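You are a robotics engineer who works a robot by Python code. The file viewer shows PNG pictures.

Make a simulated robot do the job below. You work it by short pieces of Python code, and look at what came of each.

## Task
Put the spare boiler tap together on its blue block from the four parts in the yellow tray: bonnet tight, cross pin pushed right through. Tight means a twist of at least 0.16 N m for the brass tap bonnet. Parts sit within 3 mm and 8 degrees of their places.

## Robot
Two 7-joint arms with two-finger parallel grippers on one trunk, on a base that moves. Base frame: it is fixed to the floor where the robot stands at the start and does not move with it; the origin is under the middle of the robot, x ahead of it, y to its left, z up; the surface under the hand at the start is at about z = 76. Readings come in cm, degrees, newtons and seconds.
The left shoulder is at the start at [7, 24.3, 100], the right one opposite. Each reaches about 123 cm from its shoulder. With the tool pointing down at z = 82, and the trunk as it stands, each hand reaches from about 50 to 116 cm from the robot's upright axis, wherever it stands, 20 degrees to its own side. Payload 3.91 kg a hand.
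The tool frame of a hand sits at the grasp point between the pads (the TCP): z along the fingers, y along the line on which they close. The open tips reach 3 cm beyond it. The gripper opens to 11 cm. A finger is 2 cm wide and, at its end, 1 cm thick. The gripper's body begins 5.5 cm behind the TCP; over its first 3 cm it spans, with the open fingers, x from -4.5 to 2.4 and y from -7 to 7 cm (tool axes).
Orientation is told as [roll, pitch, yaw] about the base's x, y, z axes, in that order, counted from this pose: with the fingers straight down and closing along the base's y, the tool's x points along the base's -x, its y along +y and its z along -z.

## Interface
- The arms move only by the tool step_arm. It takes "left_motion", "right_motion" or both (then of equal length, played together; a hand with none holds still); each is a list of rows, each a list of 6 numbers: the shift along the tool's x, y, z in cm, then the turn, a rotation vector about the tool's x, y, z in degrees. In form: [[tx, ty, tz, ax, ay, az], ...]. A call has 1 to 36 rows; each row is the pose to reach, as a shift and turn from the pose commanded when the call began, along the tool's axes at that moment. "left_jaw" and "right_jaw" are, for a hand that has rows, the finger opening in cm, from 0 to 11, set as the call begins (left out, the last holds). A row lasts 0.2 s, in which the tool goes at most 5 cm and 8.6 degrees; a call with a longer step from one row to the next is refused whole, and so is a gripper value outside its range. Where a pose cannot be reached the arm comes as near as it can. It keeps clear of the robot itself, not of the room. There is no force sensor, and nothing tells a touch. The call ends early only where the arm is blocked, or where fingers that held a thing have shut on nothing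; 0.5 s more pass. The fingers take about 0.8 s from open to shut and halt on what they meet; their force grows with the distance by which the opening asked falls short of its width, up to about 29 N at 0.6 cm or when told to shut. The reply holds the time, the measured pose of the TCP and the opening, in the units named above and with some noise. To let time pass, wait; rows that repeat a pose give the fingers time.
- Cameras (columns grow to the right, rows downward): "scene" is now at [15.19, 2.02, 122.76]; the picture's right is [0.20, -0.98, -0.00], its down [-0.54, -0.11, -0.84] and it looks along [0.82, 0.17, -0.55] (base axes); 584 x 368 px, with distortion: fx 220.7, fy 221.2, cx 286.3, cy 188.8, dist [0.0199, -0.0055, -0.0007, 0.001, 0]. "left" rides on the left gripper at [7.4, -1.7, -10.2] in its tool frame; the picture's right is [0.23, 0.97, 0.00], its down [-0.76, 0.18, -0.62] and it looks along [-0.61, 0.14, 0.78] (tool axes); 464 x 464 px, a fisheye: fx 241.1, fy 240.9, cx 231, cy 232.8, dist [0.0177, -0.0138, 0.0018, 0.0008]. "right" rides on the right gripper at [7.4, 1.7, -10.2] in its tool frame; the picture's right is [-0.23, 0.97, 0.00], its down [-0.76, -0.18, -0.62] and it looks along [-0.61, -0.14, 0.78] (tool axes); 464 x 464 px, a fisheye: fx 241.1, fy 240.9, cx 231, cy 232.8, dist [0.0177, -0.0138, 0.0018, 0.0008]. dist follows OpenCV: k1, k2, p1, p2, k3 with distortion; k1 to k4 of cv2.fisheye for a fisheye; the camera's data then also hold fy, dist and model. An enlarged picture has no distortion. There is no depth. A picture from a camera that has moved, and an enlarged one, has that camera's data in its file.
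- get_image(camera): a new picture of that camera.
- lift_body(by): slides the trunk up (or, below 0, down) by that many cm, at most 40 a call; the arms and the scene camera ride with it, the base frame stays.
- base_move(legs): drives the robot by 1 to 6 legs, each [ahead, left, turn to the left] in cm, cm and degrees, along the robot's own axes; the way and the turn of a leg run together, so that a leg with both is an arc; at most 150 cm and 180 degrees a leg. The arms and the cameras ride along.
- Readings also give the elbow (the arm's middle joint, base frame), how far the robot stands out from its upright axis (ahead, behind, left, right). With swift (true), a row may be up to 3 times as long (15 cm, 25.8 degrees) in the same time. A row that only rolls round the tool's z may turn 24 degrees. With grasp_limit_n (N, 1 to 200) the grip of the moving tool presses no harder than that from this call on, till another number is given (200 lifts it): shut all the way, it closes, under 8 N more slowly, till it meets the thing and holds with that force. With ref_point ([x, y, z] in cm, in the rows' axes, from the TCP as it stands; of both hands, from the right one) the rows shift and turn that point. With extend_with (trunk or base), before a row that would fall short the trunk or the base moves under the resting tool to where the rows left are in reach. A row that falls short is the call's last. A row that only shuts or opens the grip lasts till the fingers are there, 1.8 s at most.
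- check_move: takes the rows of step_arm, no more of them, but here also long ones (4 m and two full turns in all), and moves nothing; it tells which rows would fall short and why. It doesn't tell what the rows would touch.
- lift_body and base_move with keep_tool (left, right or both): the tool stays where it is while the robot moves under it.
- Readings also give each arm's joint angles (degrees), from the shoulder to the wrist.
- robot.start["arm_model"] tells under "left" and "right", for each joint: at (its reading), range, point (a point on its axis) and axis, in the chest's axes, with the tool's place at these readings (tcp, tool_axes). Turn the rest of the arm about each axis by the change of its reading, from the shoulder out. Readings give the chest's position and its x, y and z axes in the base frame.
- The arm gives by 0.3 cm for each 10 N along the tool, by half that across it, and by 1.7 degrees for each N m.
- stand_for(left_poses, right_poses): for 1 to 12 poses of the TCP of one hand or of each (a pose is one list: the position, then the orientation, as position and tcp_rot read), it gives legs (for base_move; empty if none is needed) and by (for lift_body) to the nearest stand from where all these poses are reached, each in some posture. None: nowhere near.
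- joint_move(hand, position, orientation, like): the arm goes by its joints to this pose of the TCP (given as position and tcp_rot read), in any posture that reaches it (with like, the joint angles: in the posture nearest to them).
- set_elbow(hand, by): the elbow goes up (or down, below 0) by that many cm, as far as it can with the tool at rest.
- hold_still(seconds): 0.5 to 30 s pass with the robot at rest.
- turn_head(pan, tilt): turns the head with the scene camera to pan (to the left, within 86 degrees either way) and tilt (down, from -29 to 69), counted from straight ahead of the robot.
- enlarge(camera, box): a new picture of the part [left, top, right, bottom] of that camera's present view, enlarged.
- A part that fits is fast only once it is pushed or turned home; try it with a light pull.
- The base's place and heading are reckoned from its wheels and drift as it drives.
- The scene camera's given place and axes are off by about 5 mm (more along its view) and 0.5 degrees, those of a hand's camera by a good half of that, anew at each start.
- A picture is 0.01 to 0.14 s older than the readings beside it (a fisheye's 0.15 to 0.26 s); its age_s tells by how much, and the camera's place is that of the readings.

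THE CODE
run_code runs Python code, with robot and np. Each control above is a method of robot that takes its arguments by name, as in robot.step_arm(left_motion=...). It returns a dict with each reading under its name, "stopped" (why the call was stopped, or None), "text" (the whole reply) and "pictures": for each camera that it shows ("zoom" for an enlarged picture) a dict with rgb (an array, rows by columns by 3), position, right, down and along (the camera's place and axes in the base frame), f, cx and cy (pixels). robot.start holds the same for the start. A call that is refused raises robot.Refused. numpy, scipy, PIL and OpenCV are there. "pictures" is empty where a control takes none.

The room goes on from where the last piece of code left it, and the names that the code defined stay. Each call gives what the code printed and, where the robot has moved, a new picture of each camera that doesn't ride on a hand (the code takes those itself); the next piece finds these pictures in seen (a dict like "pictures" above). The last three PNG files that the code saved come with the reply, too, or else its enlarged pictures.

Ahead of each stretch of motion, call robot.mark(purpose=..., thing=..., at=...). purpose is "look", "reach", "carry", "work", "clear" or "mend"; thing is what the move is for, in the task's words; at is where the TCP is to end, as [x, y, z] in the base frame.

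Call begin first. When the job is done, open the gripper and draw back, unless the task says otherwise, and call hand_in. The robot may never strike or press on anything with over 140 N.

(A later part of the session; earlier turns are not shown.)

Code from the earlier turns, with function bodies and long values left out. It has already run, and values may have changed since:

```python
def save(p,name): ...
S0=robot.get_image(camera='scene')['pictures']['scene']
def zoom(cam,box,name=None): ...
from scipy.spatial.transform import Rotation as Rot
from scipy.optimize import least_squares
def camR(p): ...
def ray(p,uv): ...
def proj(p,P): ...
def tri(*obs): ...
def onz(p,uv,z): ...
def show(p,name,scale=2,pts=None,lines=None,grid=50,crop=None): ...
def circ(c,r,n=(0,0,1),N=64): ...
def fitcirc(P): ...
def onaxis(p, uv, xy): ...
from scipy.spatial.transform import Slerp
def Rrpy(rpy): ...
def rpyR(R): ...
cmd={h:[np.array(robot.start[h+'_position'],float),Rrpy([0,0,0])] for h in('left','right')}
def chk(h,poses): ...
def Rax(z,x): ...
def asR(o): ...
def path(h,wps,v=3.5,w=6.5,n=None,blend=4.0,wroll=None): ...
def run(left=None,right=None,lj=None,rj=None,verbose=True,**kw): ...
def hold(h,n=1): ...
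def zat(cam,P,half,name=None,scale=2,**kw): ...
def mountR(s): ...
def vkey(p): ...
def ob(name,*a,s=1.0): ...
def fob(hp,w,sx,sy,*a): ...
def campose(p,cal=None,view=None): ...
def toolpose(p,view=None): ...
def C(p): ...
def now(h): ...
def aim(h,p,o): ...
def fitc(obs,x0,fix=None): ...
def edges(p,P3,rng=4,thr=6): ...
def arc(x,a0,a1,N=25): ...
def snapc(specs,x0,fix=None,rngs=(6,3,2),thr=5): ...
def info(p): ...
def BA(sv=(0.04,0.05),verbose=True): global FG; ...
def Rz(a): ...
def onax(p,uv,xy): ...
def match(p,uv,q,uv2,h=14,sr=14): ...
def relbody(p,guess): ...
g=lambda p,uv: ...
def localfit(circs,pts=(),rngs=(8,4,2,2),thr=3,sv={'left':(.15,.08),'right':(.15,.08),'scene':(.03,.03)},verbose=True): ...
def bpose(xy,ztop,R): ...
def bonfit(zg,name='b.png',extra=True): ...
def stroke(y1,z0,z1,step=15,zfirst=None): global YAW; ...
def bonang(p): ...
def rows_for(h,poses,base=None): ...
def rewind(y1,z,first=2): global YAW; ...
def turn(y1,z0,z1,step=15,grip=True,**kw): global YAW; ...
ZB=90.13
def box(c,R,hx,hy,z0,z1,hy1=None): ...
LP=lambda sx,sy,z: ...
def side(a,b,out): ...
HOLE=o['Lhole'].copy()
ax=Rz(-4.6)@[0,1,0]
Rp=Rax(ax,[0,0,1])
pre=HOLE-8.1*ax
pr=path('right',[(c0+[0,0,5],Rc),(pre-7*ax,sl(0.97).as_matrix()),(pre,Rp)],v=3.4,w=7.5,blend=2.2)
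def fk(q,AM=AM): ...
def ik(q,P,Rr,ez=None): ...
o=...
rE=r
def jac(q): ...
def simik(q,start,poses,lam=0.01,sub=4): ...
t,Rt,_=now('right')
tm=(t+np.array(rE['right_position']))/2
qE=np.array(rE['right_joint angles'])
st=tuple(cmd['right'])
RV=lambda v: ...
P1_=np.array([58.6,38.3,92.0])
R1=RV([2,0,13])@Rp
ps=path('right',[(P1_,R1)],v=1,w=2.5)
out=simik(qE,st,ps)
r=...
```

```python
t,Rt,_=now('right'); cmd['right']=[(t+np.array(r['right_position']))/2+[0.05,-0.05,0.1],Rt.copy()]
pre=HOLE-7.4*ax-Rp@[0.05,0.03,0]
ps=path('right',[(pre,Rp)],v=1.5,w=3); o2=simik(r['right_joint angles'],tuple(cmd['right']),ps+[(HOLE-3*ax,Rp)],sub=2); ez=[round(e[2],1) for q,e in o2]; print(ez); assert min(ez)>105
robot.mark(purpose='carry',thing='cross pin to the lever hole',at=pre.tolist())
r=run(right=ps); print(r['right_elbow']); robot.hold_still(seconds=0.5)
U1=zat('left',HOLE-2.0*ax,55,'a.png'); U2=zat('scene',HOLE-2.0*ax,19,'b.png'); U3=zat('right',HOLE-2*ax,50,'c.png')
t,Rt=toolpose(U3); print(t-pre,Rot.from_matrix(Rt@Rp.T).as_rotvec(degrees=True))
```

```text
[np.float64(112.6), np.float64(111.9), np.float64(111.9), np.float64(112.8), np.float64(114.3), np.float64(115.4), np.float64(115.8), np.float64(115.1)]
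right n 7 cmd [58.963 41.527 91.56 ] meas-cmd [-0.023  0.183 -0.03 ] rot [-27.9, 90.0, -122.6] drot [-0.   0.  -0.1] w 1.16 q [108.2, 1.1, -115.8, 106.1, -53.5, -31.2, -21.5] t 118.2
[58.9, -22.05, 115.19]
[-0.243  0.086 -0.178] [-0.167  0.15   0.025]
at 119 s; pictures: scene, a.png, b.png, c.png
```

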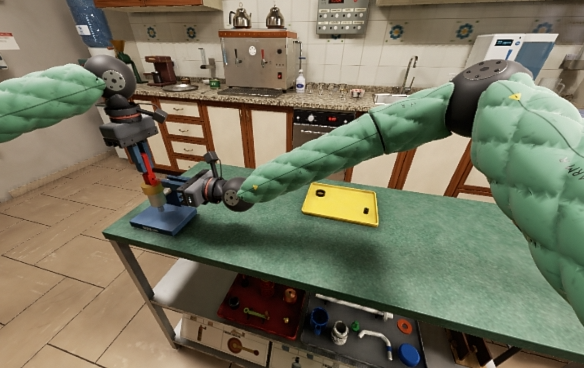

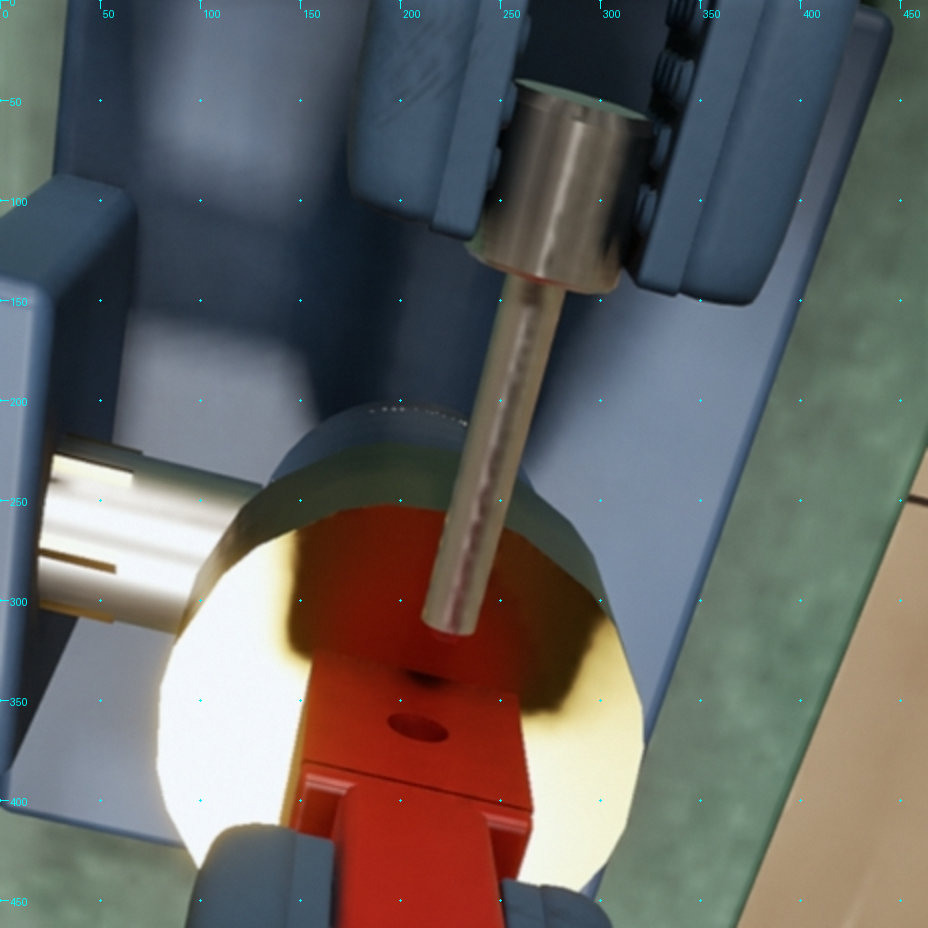

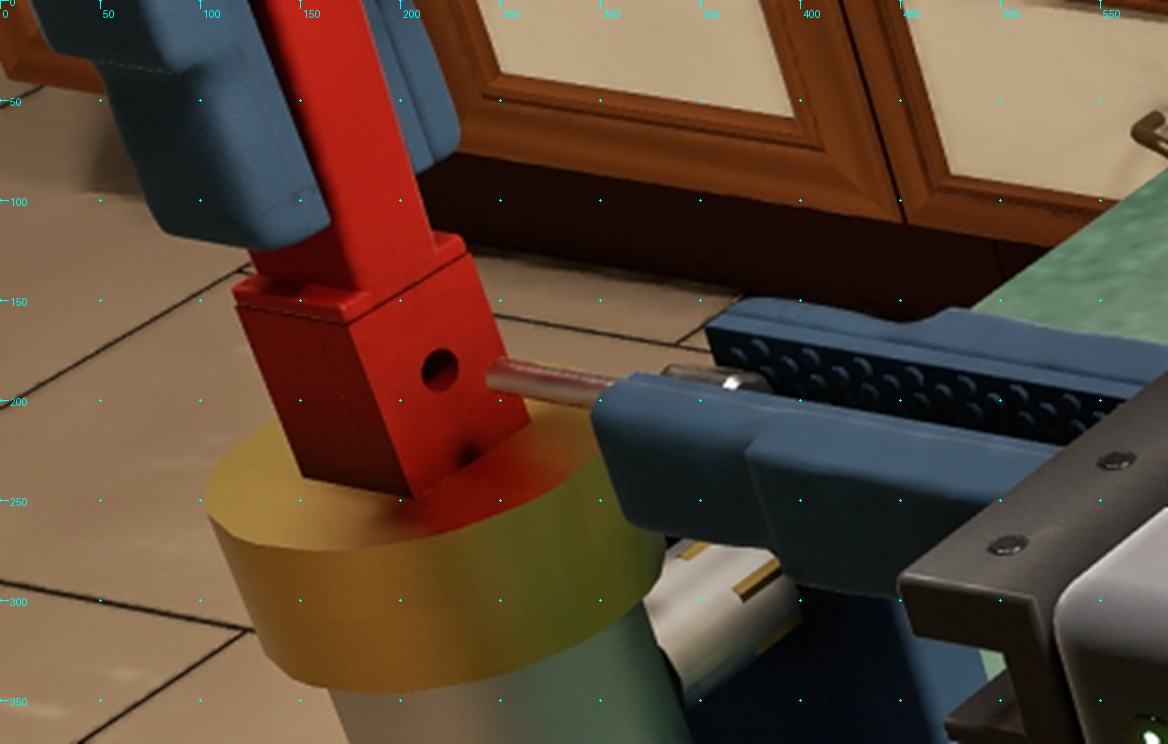

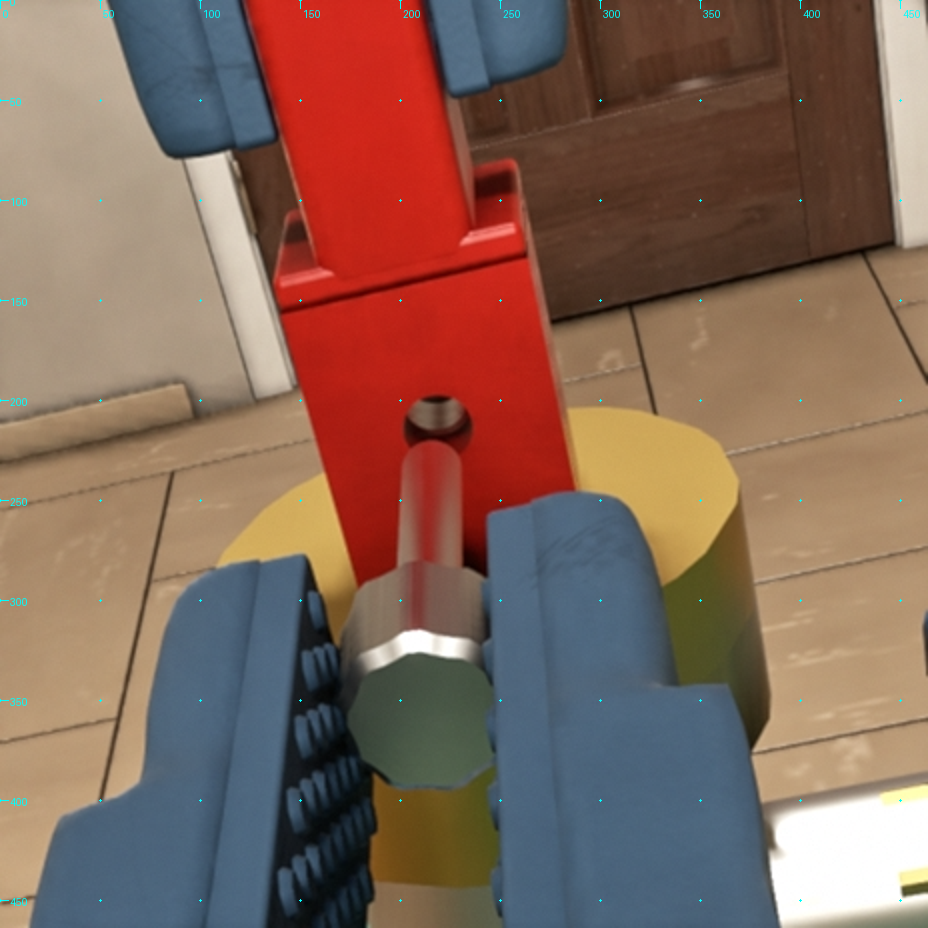

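```python
LV={k:o[k].copy() for k in('Lbnm','Lbfm','Ltnm','Ltfm','Lhole')}
o=localfit({},pts=[('Lbnm',LV['Lbnm'],.02,[(U2,(206,248.5))]),('Lbfm',LV['Lbfm'],.02,[(U2,(265,210))]),
 ('Ltnm',LV['Ltnm'],.02,[(U1,(266,405)),(U2,(172.5,162)),(U3,(140,156))]),('Ltfm',LV['Ltfm'],.02,[(U1,(151,380.5)),(U2,(235,126)),(U3,(263.5,127.5))]),
 ('Lhole',HOLE,.02,[(U1,(208.7,363.8)),(U2,(220,184.8)),(U3,(219,212.3))]),
 ('headtop',pre+1.95*ax,1,[(U1,(292,50)),(U3,(211.5,360))]),
 ('cylend',pre+6.05*ax,1,[(U1,(224.3,312.5)),(U2,(248.5,186.3))])],rngs=())
HOLE=o['Lhole'].copy()
def shank(P0,D,pics,s0,s1,rad=0.235,rng=5):
    """fit axis (point at the tip plane, direction) from silhouette edges"""
    P0=np.array(P0);D=np.array(D); u=np.cross(ax,[0,0,1]); w=np.array([0,0,1.]); x=np.array([0,0,0,0,rad])
    for rg in (rng,3,2):
        P=P0+x[0]*u+x[1]*w; d=D+x[2]*u+x[3]*w; E=[]
        for p,a,b in pics:
            q=C(p); n=np.cross(d,P-q['position']); n/=np.linalg.norm(n)
            for sg in(-1,1):
                for uv in edges(p,P+sg*x[4]*n+np.outer(np.linspace(a,b,25),d),rg,3): E.append((*ray(q,uv),sg))
        def f(x):
            P=P0+x[0]*u+x[1]*w; d=D+x[2]*u+x[3]*w; res=[]
            for oo,dd,sg in E:
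                n=np.cross(d,dd); n/=np.linalg.norm(n); res.append((oo-P)@n-sg*x[4])
            return np.array(res)
        s=least_squares(f,x,loss='soft_l1',f_scale=.008); x=s.x
    print('n',len(E),'rms',np.sqrt(np.mean(s.fun**2)).round(4),'r',x[4].round(3),'dir err deg (side,up)',np.degrees([(D@u)+x[2],D[2]+x[3]]))
    return P0+x[0]*u+x[1]*w,D+x[2]*u+x[3]*w
d0=o['cylend']-o['headtop']; print('len',np.linalg.norm(d0)); d0/=np.linalg.norm(d0)
P,D=shank(o['cylend'],d0,[(U1,-2.7,-.1),(U2,-1.8,-.1),(U3,-1.7,-.1)],0,0)
u=np.cross(ax,[0,0,1]); Xh=P+D*((HOLE-P)@ax)/(D@ax); print('cyl end gap',(HOLE-P)@ax,'offset at tip (side,up)',(P-HOLE)@u,(P-HOLE)[2],'axis at hole',(Xh-HOLE)@u,(Xh-HOLE)[2])
Z3=zat('right',HOLE,20,'a.png')
```

```text
n 69 rms 0.57 max 2.3
  view scene [ 0.018 -0.009  0.011  0.003 -0.02  -0.02 ]
  view left [ 0.071 -0.14   0.065 -0.007  0.002 -0.033]
  view right [ 0.237  0.039  0.35   0.017 -0.003  0.005]
   Lbnm [58.49  48.993 90.143]
   Lbfm [60.678 48.807 90.139]
   Ltnm [58.502 48.998 92.94 ]
   Ltfm [60.676 48.83  92.925]
   Lhole [59.588 48.898 91.617]
   headtop [59.099 43.65  91.758]
   cylend [59.459 47.818 91.764]
len 4.18311452353284
n 148 rms 0.0106 r 0.253 dir err deg (side,up) [0.389 0.62 ]
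cyl end gap 1.0866567477511946 offset at tip (side,up) -0.030218160716610126 0.1235141173398091 axis at hole -0.02284671306937232 0.13527146244959454
at 119 s; pictures: a.png
```

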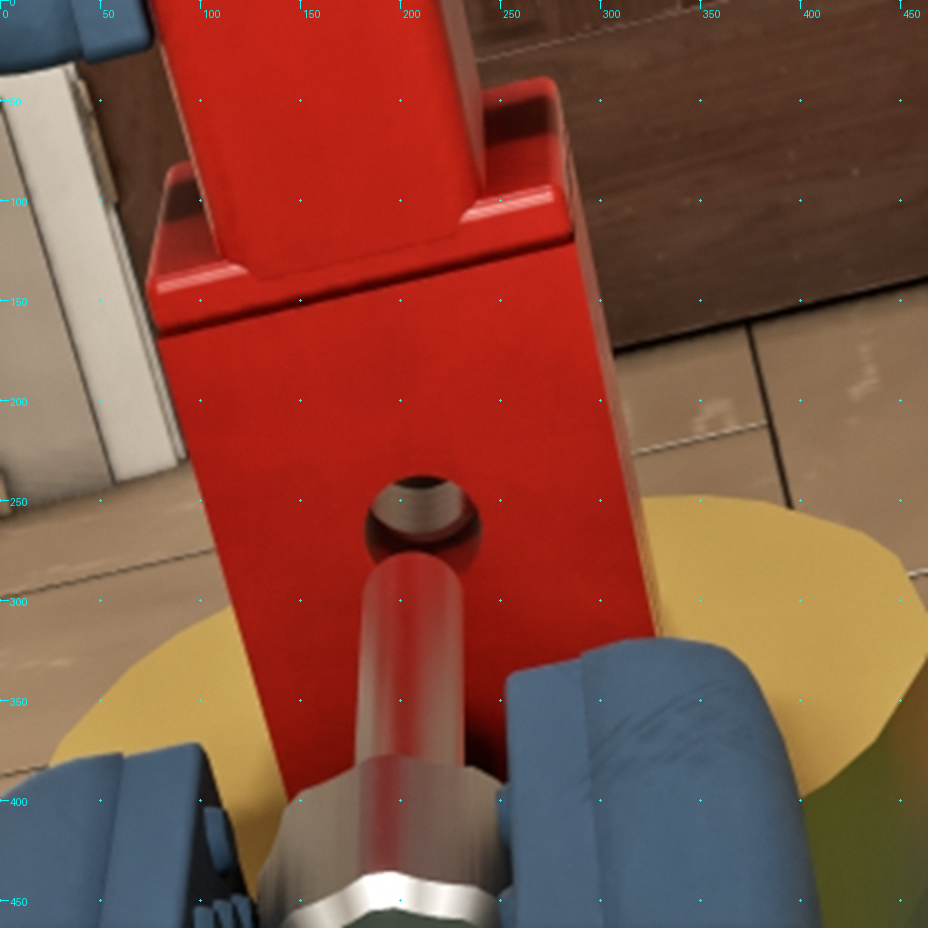

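```python
c0,Rc=cmd['right']; PIN0=c0+0.03*u-[0,0,0.13]; HT0=o['headtop'].copy()
robot.mark(purpose='work',thing='cross pin, pushed through lever and stem',at=(PIN0+4.07*ax).tolist())
r=run(right=[(PIN0+k*ax,Rc) for k in(0.2,0.55,0.9,1.2,1.5,1.7)]); print(r['right_elbow']); robot.hold_still(seconds=0.5)
X1=zat('left',HOLE-1.5*ax,55,'a.png'); X2=zat('scene',HOLE-1.0*ax,19,'b.png'); X3=zat('right',HOLE-1*ax,40,'c.png')
```

```text
right n 6 cmd [59.129 43.219 91.43 ] meas-cmd [ 0.031  0.371 -0.18 ] rot [-42.4, 89.9, -137.1] drot [-0.068  0.073 -0.1  ] w 1.16 q [107.6, -0.4, -115.3, 104.1, -53.3, -30.6, -21.5] t 120.2
[59.18, -20.38, 114.81]
at 121 s; pictures: scene, a.png, b.png, c.png
```

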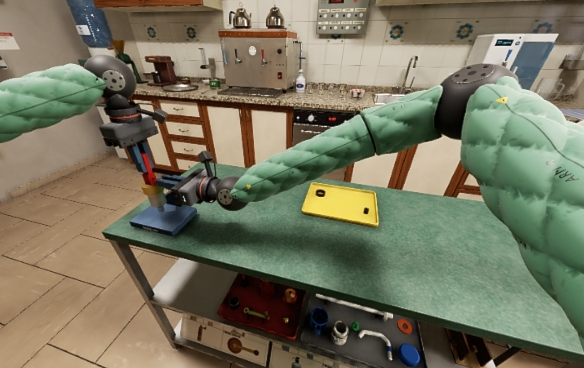

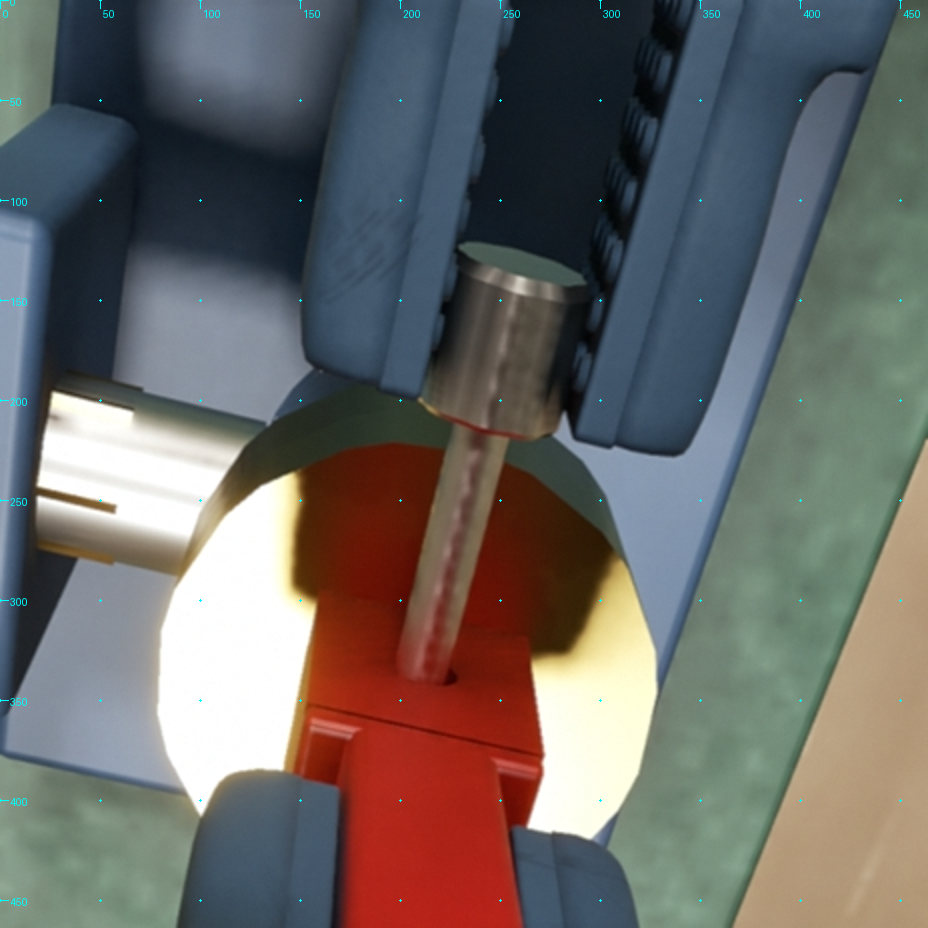

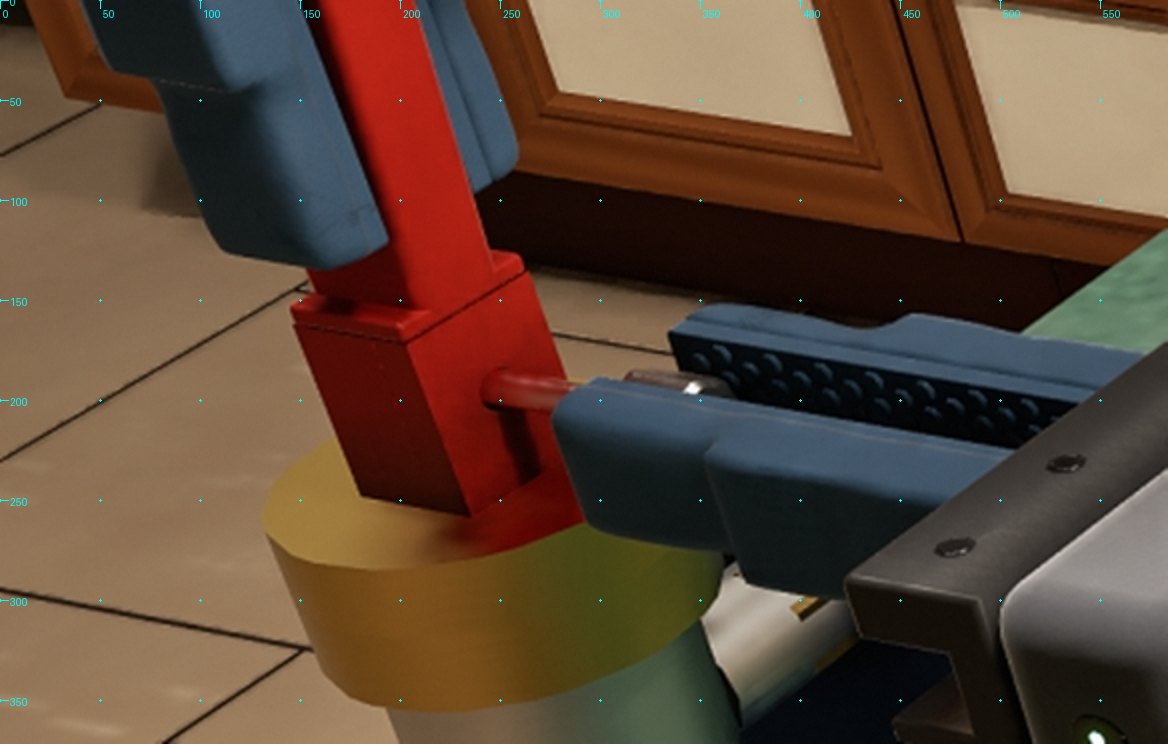

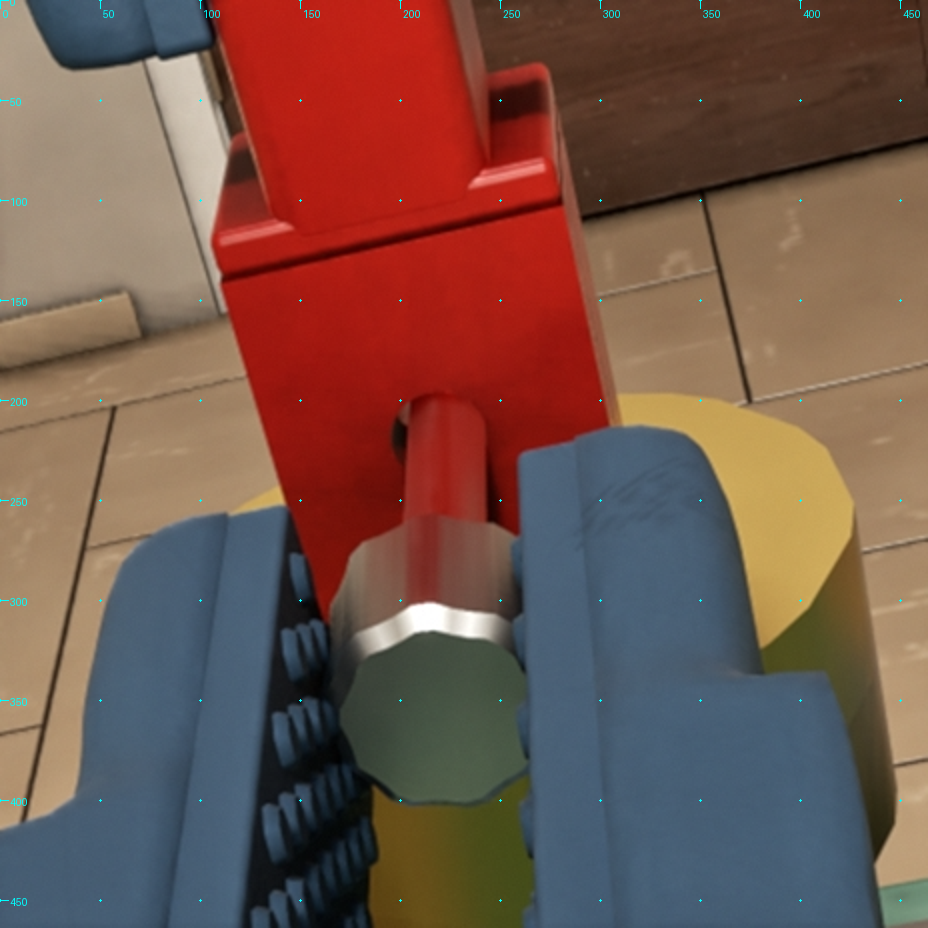

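```python
def headgap(p1,a,b,h1,p3,c,d_,h3):
    o=localfit({},pts=[('Ltnm',LV['Ltnm'],.01,[(p1,a),(p3,c)]),('Ltfm',LV['Ltfm'],.01,[(p1,b),(p3,d_)]),('ht',HOLE-2.5*ax,2,[(p1,h1),(p3,h3)])],rngs=(),verbose=False)
    e=o['ht']-HOLE; print('head top: along',round(e@ax,3),'side',round(e@u,3),'up',round(e[2],3),' gap under head',round(-e@ax-1.2,3)); return e
print((HT0-HOLE)@ax,(HT0-HOLE)@u,(HT0-HOLE)[2])
e=headgap(X1,(271.5,377.5),(154,352),(261,132.5),X3,(110.5,140),(281.5,101),(216.5,358))
if abs(e@ax-((HT0-HOLE)@ax+1.7))<0.2:
    PIN0=PIN0-0.055*u-[0,0,0.02]
    r=run(right=[(PIN0+k*ax,Rc) for k in(1.85,2.15,2.45,2.75,3.05,3.3)]); print(r['right_elbow']); robot.hold_still(seconds=0.5)
    X1=zat('left',HOLE-1.5*ax,55,'a.png'); X2=zat('scene',HOLE,19,'b.png'); X3=zat('right',HOLE-.5*ax,45,'c.png')
```

```text
-5.269694773389643 -0.0666163598849231 0.14086487136596304
head top: along -3.556 side 0.014 up 0.075  gap under head 2.356
right n 6 cmd [59.202 44.818 91.41 ] meas-cmd [-0.052  0.282  0.09 ] rot [-29.7, 89.9, -124.2] drot [-0.083  0.056  0.1  ] w 1.16 q [107.1, -1.9, -114.8, 102.4, -52.8, -30.1, -21.7] t 122.2
[59.04, -19.24, 114.39]
at 123 s; pictures: scene, a.png, b.png, c.png
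```

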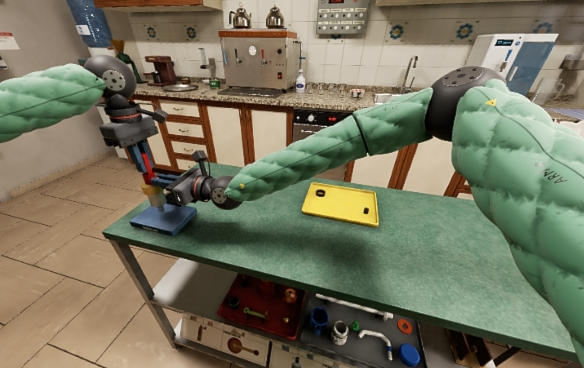

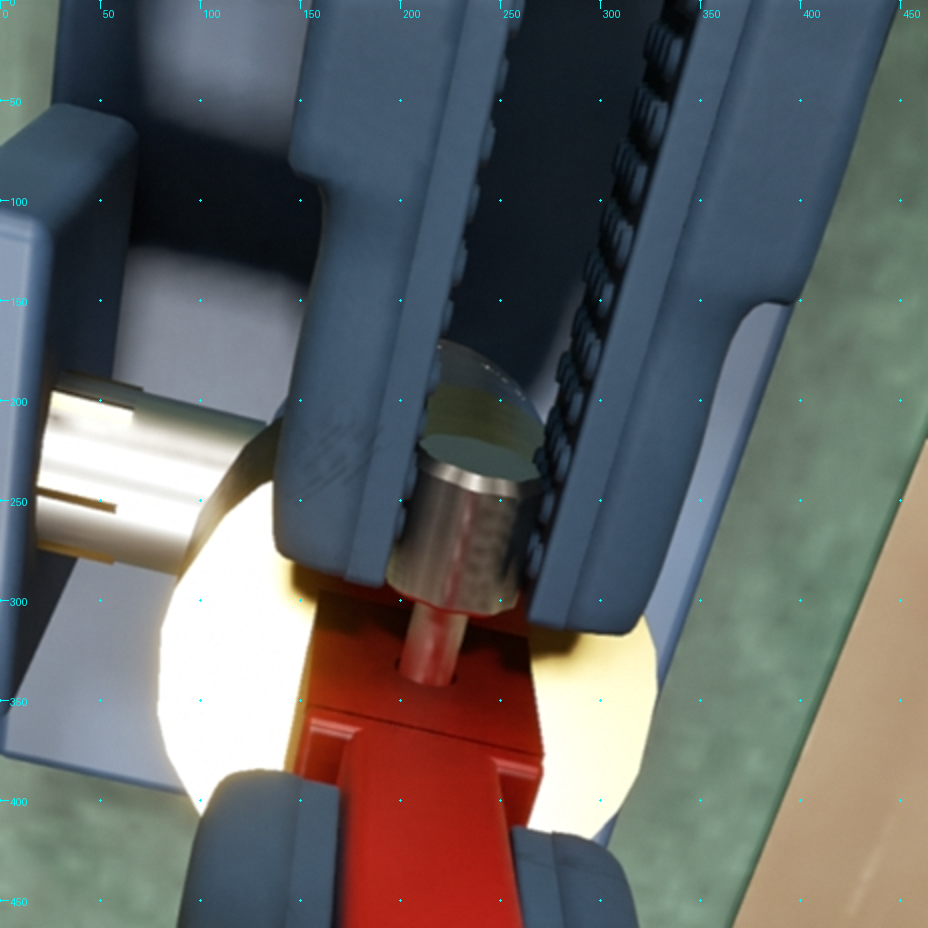

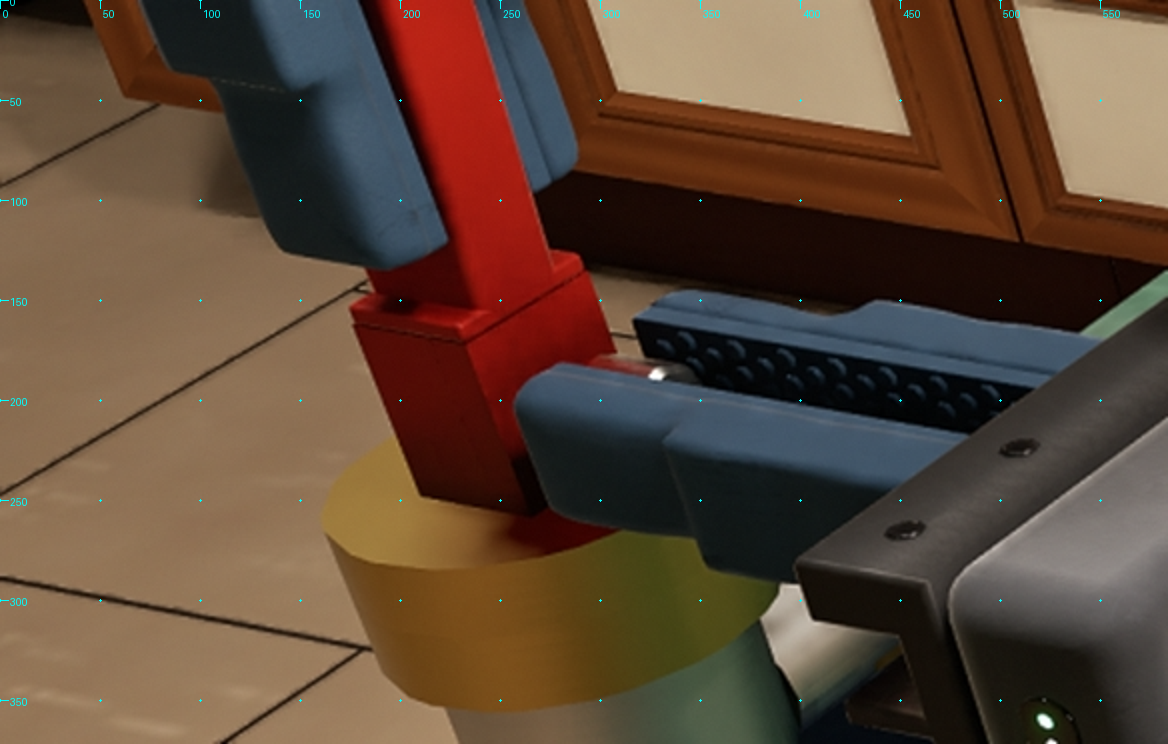

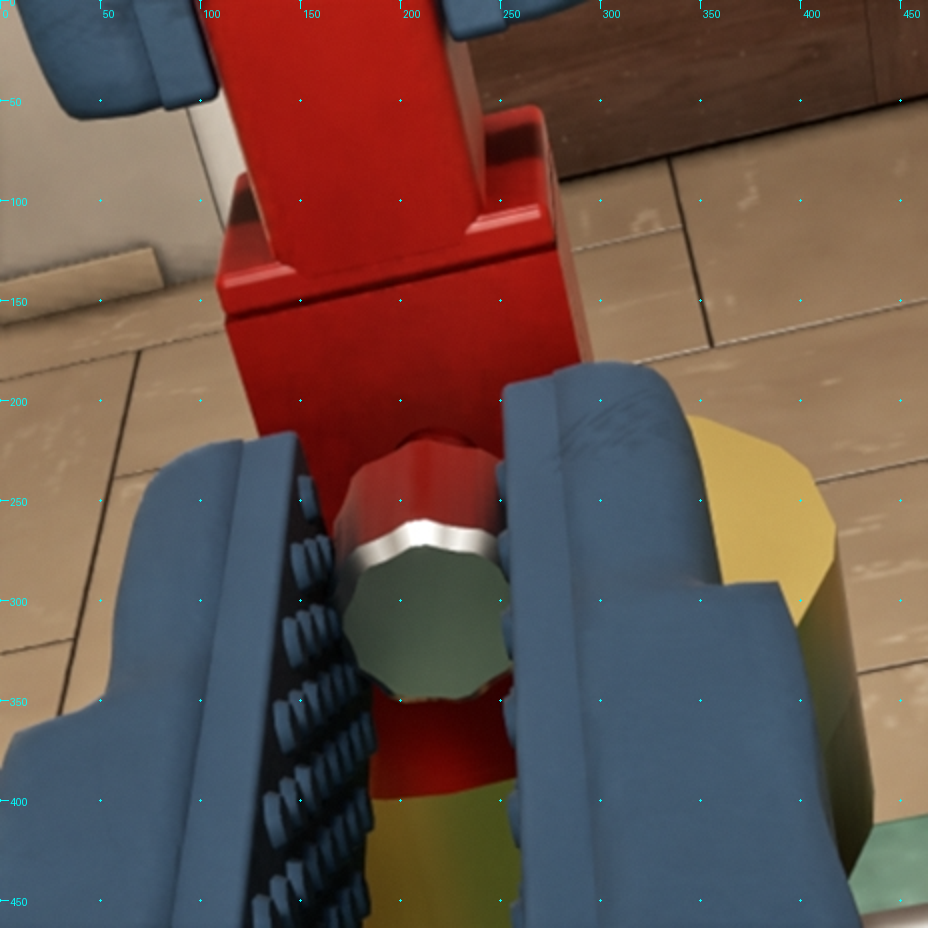

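```python
e=headgap(X1,(271.5,377.5),(154,352),(239.5,229.5),X3,(113,160.5),(279,123),(215,311))
robot.mark(purpose='work',thing='cross pin, pressed home',at=(PIN0+4.07*ax).tolist())
r=run(right=[(PIN0+k*ax,Rc) for k in(3.55,3.8,4.05,4.3,4.5)]); robot.hold_still(seconds=0.5)
Y1=zat('left',HOLE-1.5*ax,55,'a.png'); Y2=zat('scene',HOLE,19,'b.png'); Y3=zat('right',HOLE-.5*ax,45,'c.png')
```

```text
head top: along -1.984 side -0.022 up 0.042  gap under head 0.784
right n 5 cmd [59.299 46.014 91.41 ] meas-cmd [-0.029  0.036 -0.02 ] rot [-65.3, 90.0, -159.9] drot [ 0.  0. -0.] w 1.16 q [107.4, -2.9, -114.9, 101.4, -52.7, -30.2, -21.1] t 123.9
at 124 s; pictures: scene, a.png, b.png, c.png
```

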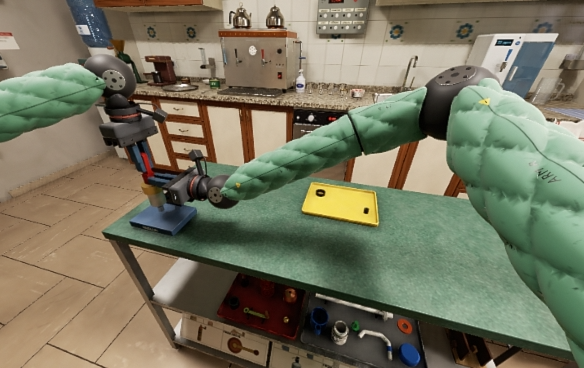

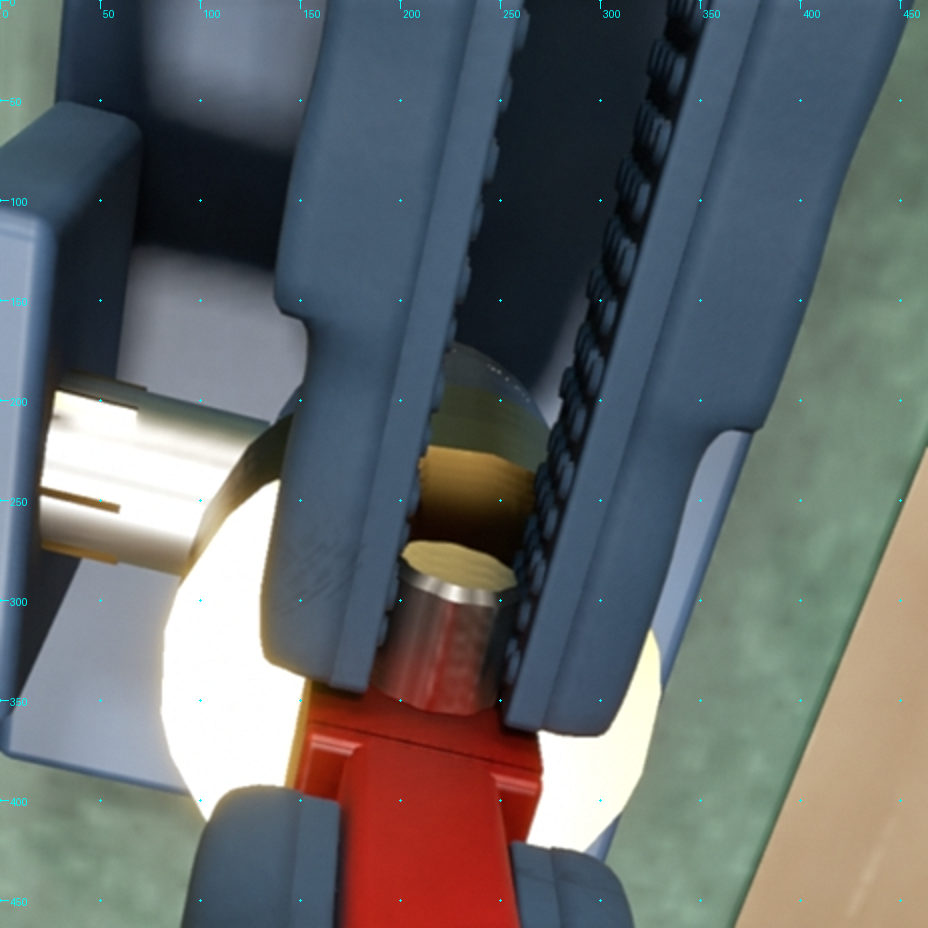

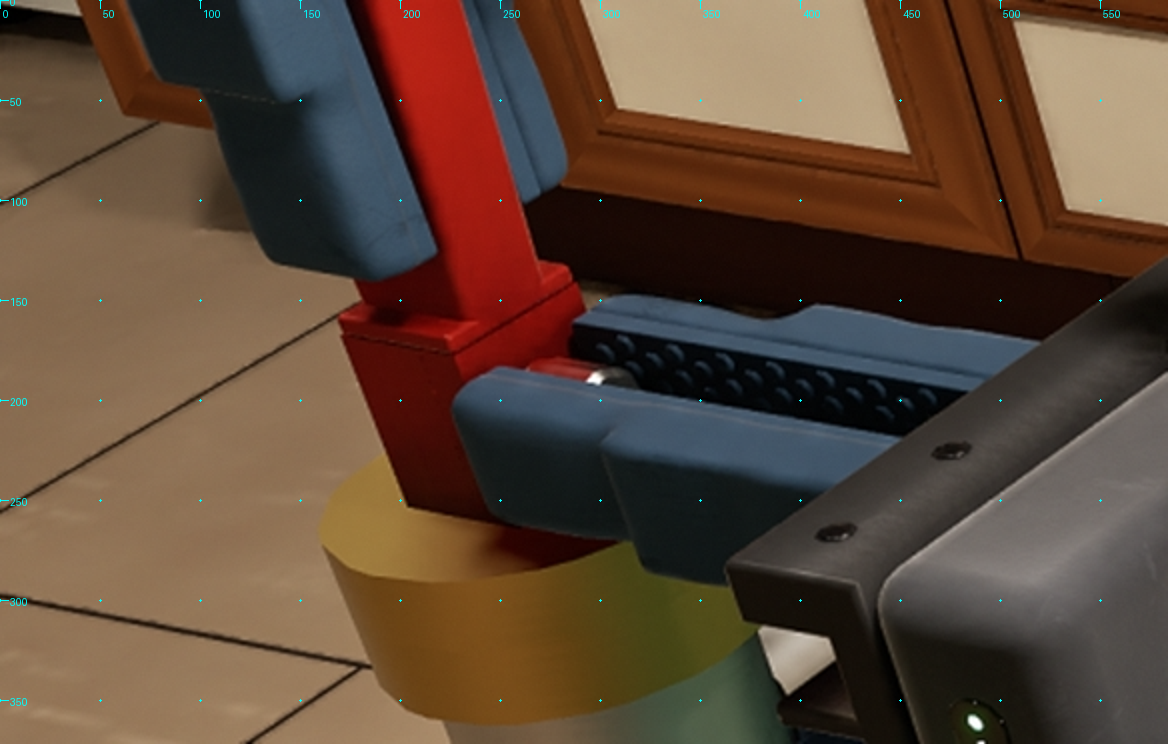

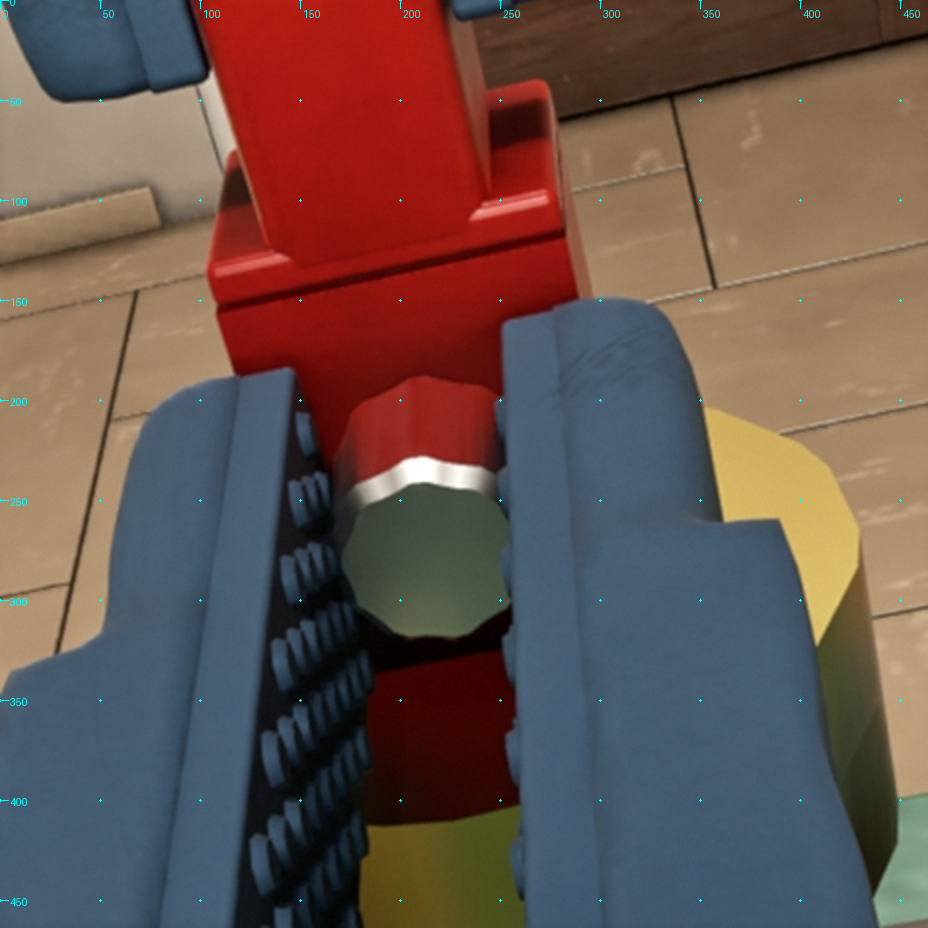

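```python
e=headgap(Y1,(270.5,385.5),(154,360),(229,283),Y3,(108,155.5),(283.5,118.5),(214.5,280))
print('lever corner shift',onz(C(Y2),(204,253),ZB)-onz(C(X2),(210.5,247.5),ZB))
robot.mark(purpose='work',thing='cross pin, tried with a light pull',at=(PIN0+3.8*ax).tolist())
r=run(right=[(PIN0+k*ax,Rc) for k in(4.25,4.0,3.8)]); robot.hold_still(seconds=0.5)
Z1=zat('left',HOLE-1.5*ax,55,'a.png'); Z2=zat('scene',HOLE,19,'b.png'); Z3=zat('right',HOLE-.5*ax,45,'c.png')
```

```text
head top: along -1.189 side -0.044 up 0.055  gap under head -0.011
lever corner shift [0.009 0.166 0.   ]
right n 3 cmd [59.243 45.317 91.41 ] meas-cmd [-0.063  0.283 -0.06 ] rot [-49.4, 89.9, -143.9] drot [-0.059  0.081  0.1  ] w 1.16 q [107.4, -2.5, -114.9, 101.9, -52.6, -30.2, -21.4] t 125.3
at 126 s; pictures: scene, a.png, b.png, c.png
```

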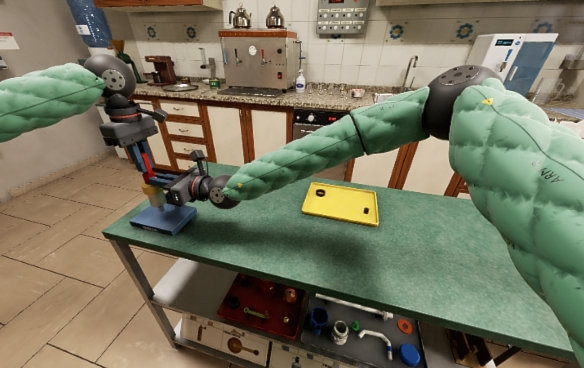

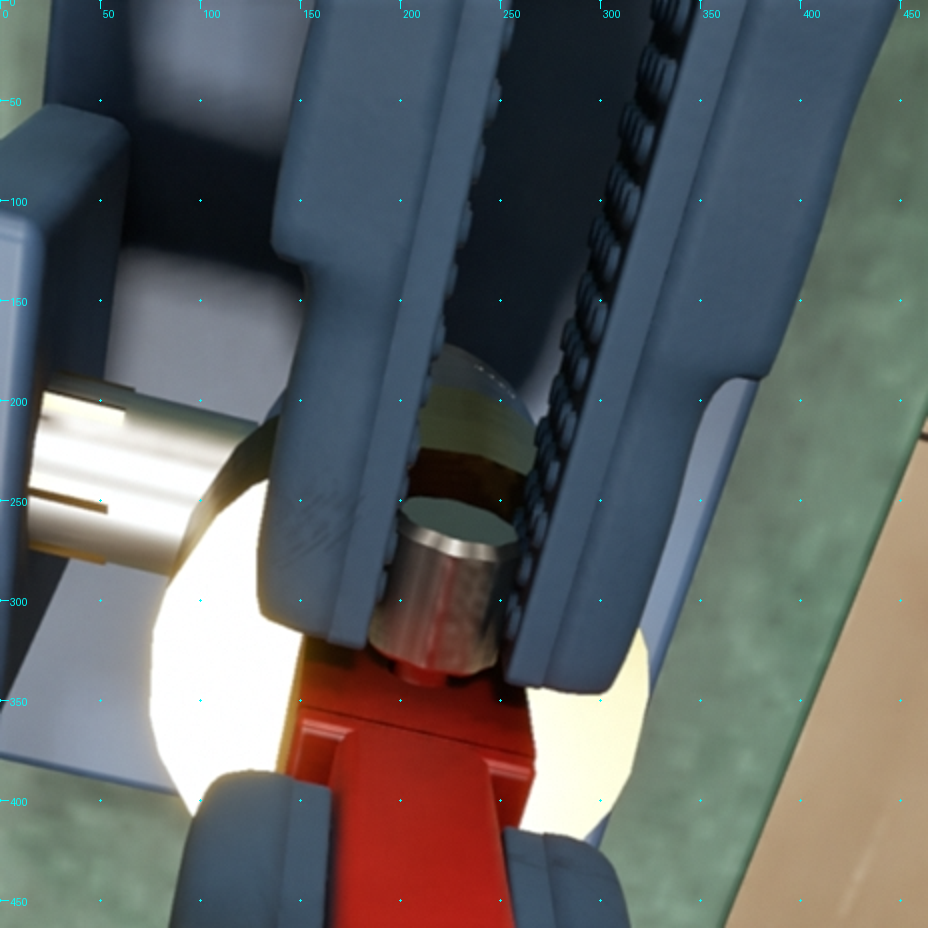

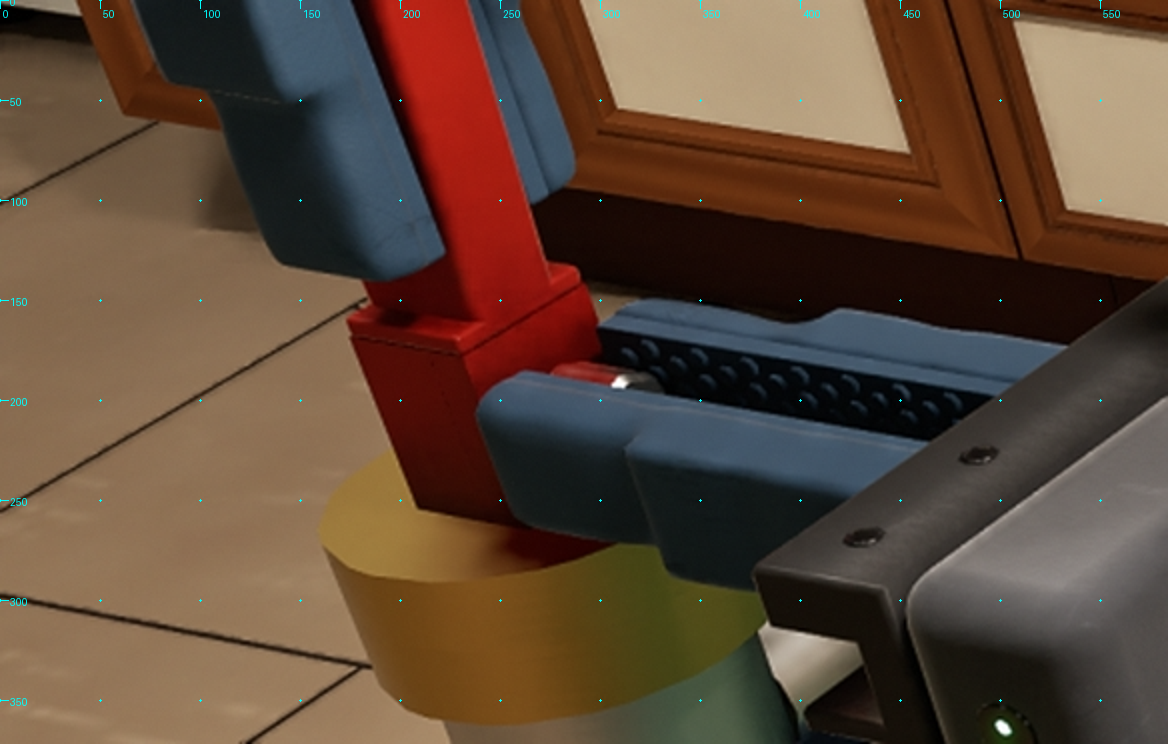

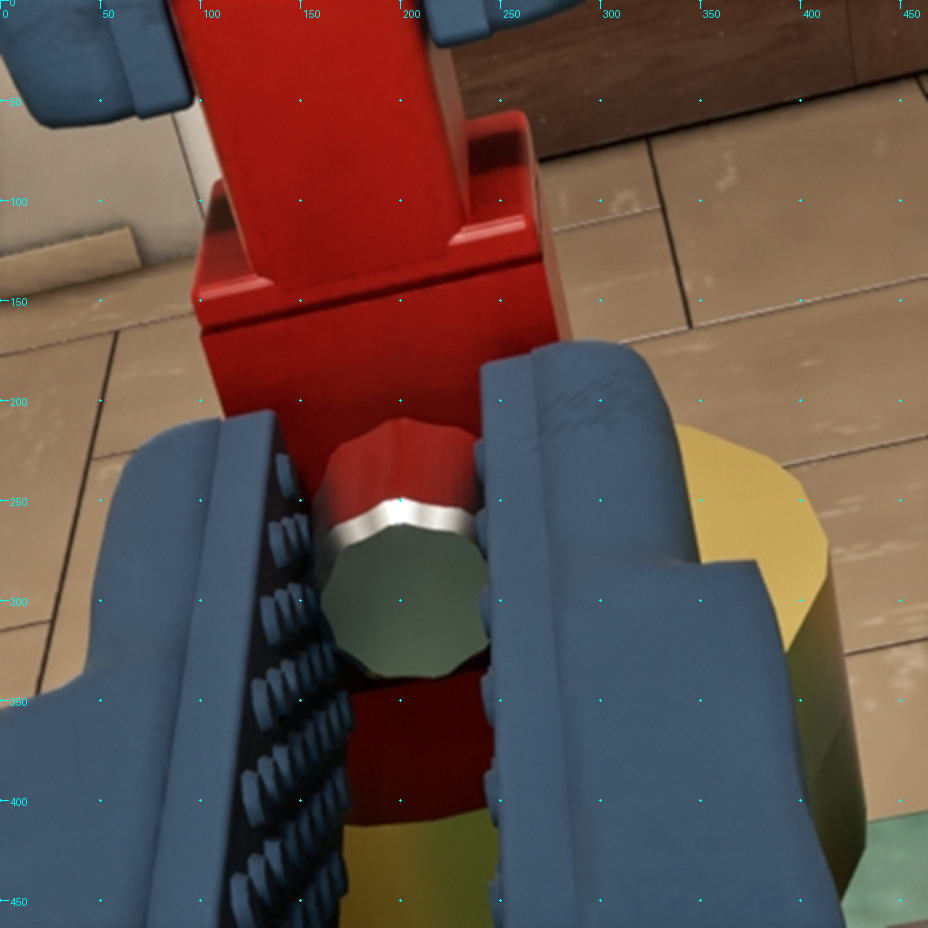

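```python
e=headgap(Z1,(267.5,378.5),(150,353),(230,260),Z3,(101,167.5),(271,130.5),(203,300))
print('lever corner vs start',onz(C(Z2),(209,254),ZB)-onz(C(X2),(210.5,247.5),ZB))
robot.mark(purpose='work',thing='cross pin, drawn clear to be pressed home again',at=(PIN0+0.6*ax).tolist())
r=run(right=[(PIN0+k*ax,Rc) for k in(3.4,2.6,1.7,1.0,0.6)]); print(r['right_elbow']); robot.hold_still(seconds=0.5)
U1=zat('left',HOLE-2.0*ax,55,'a.png'); U2=zat('scene',HOLE-2.0*ax,19,'b.png'); U3=zat('right',HOLE-1*ax,40,'c.png')
```

```text
head top: along -1.476 side -0.055 up 0.059  gap under head 0.276
lever corner vs start [-0.008  0.     0.   ]
right n 5 cmd [58.986 42.127 91.41 ] meas-cmd [-0.016  0.233 -0.03 ] rot [-47.6, 89.9, -142.1] drot [-0.061  0.079  0.1  ] w 1.16 q [107.9, 0.5, -115.7, 105.4, -53.4, -31.1, -21.6] t 127.3
[59.01, -21.45, 115.12]
at 128 s; pictures: scene, a.png, b.png, c.png
```

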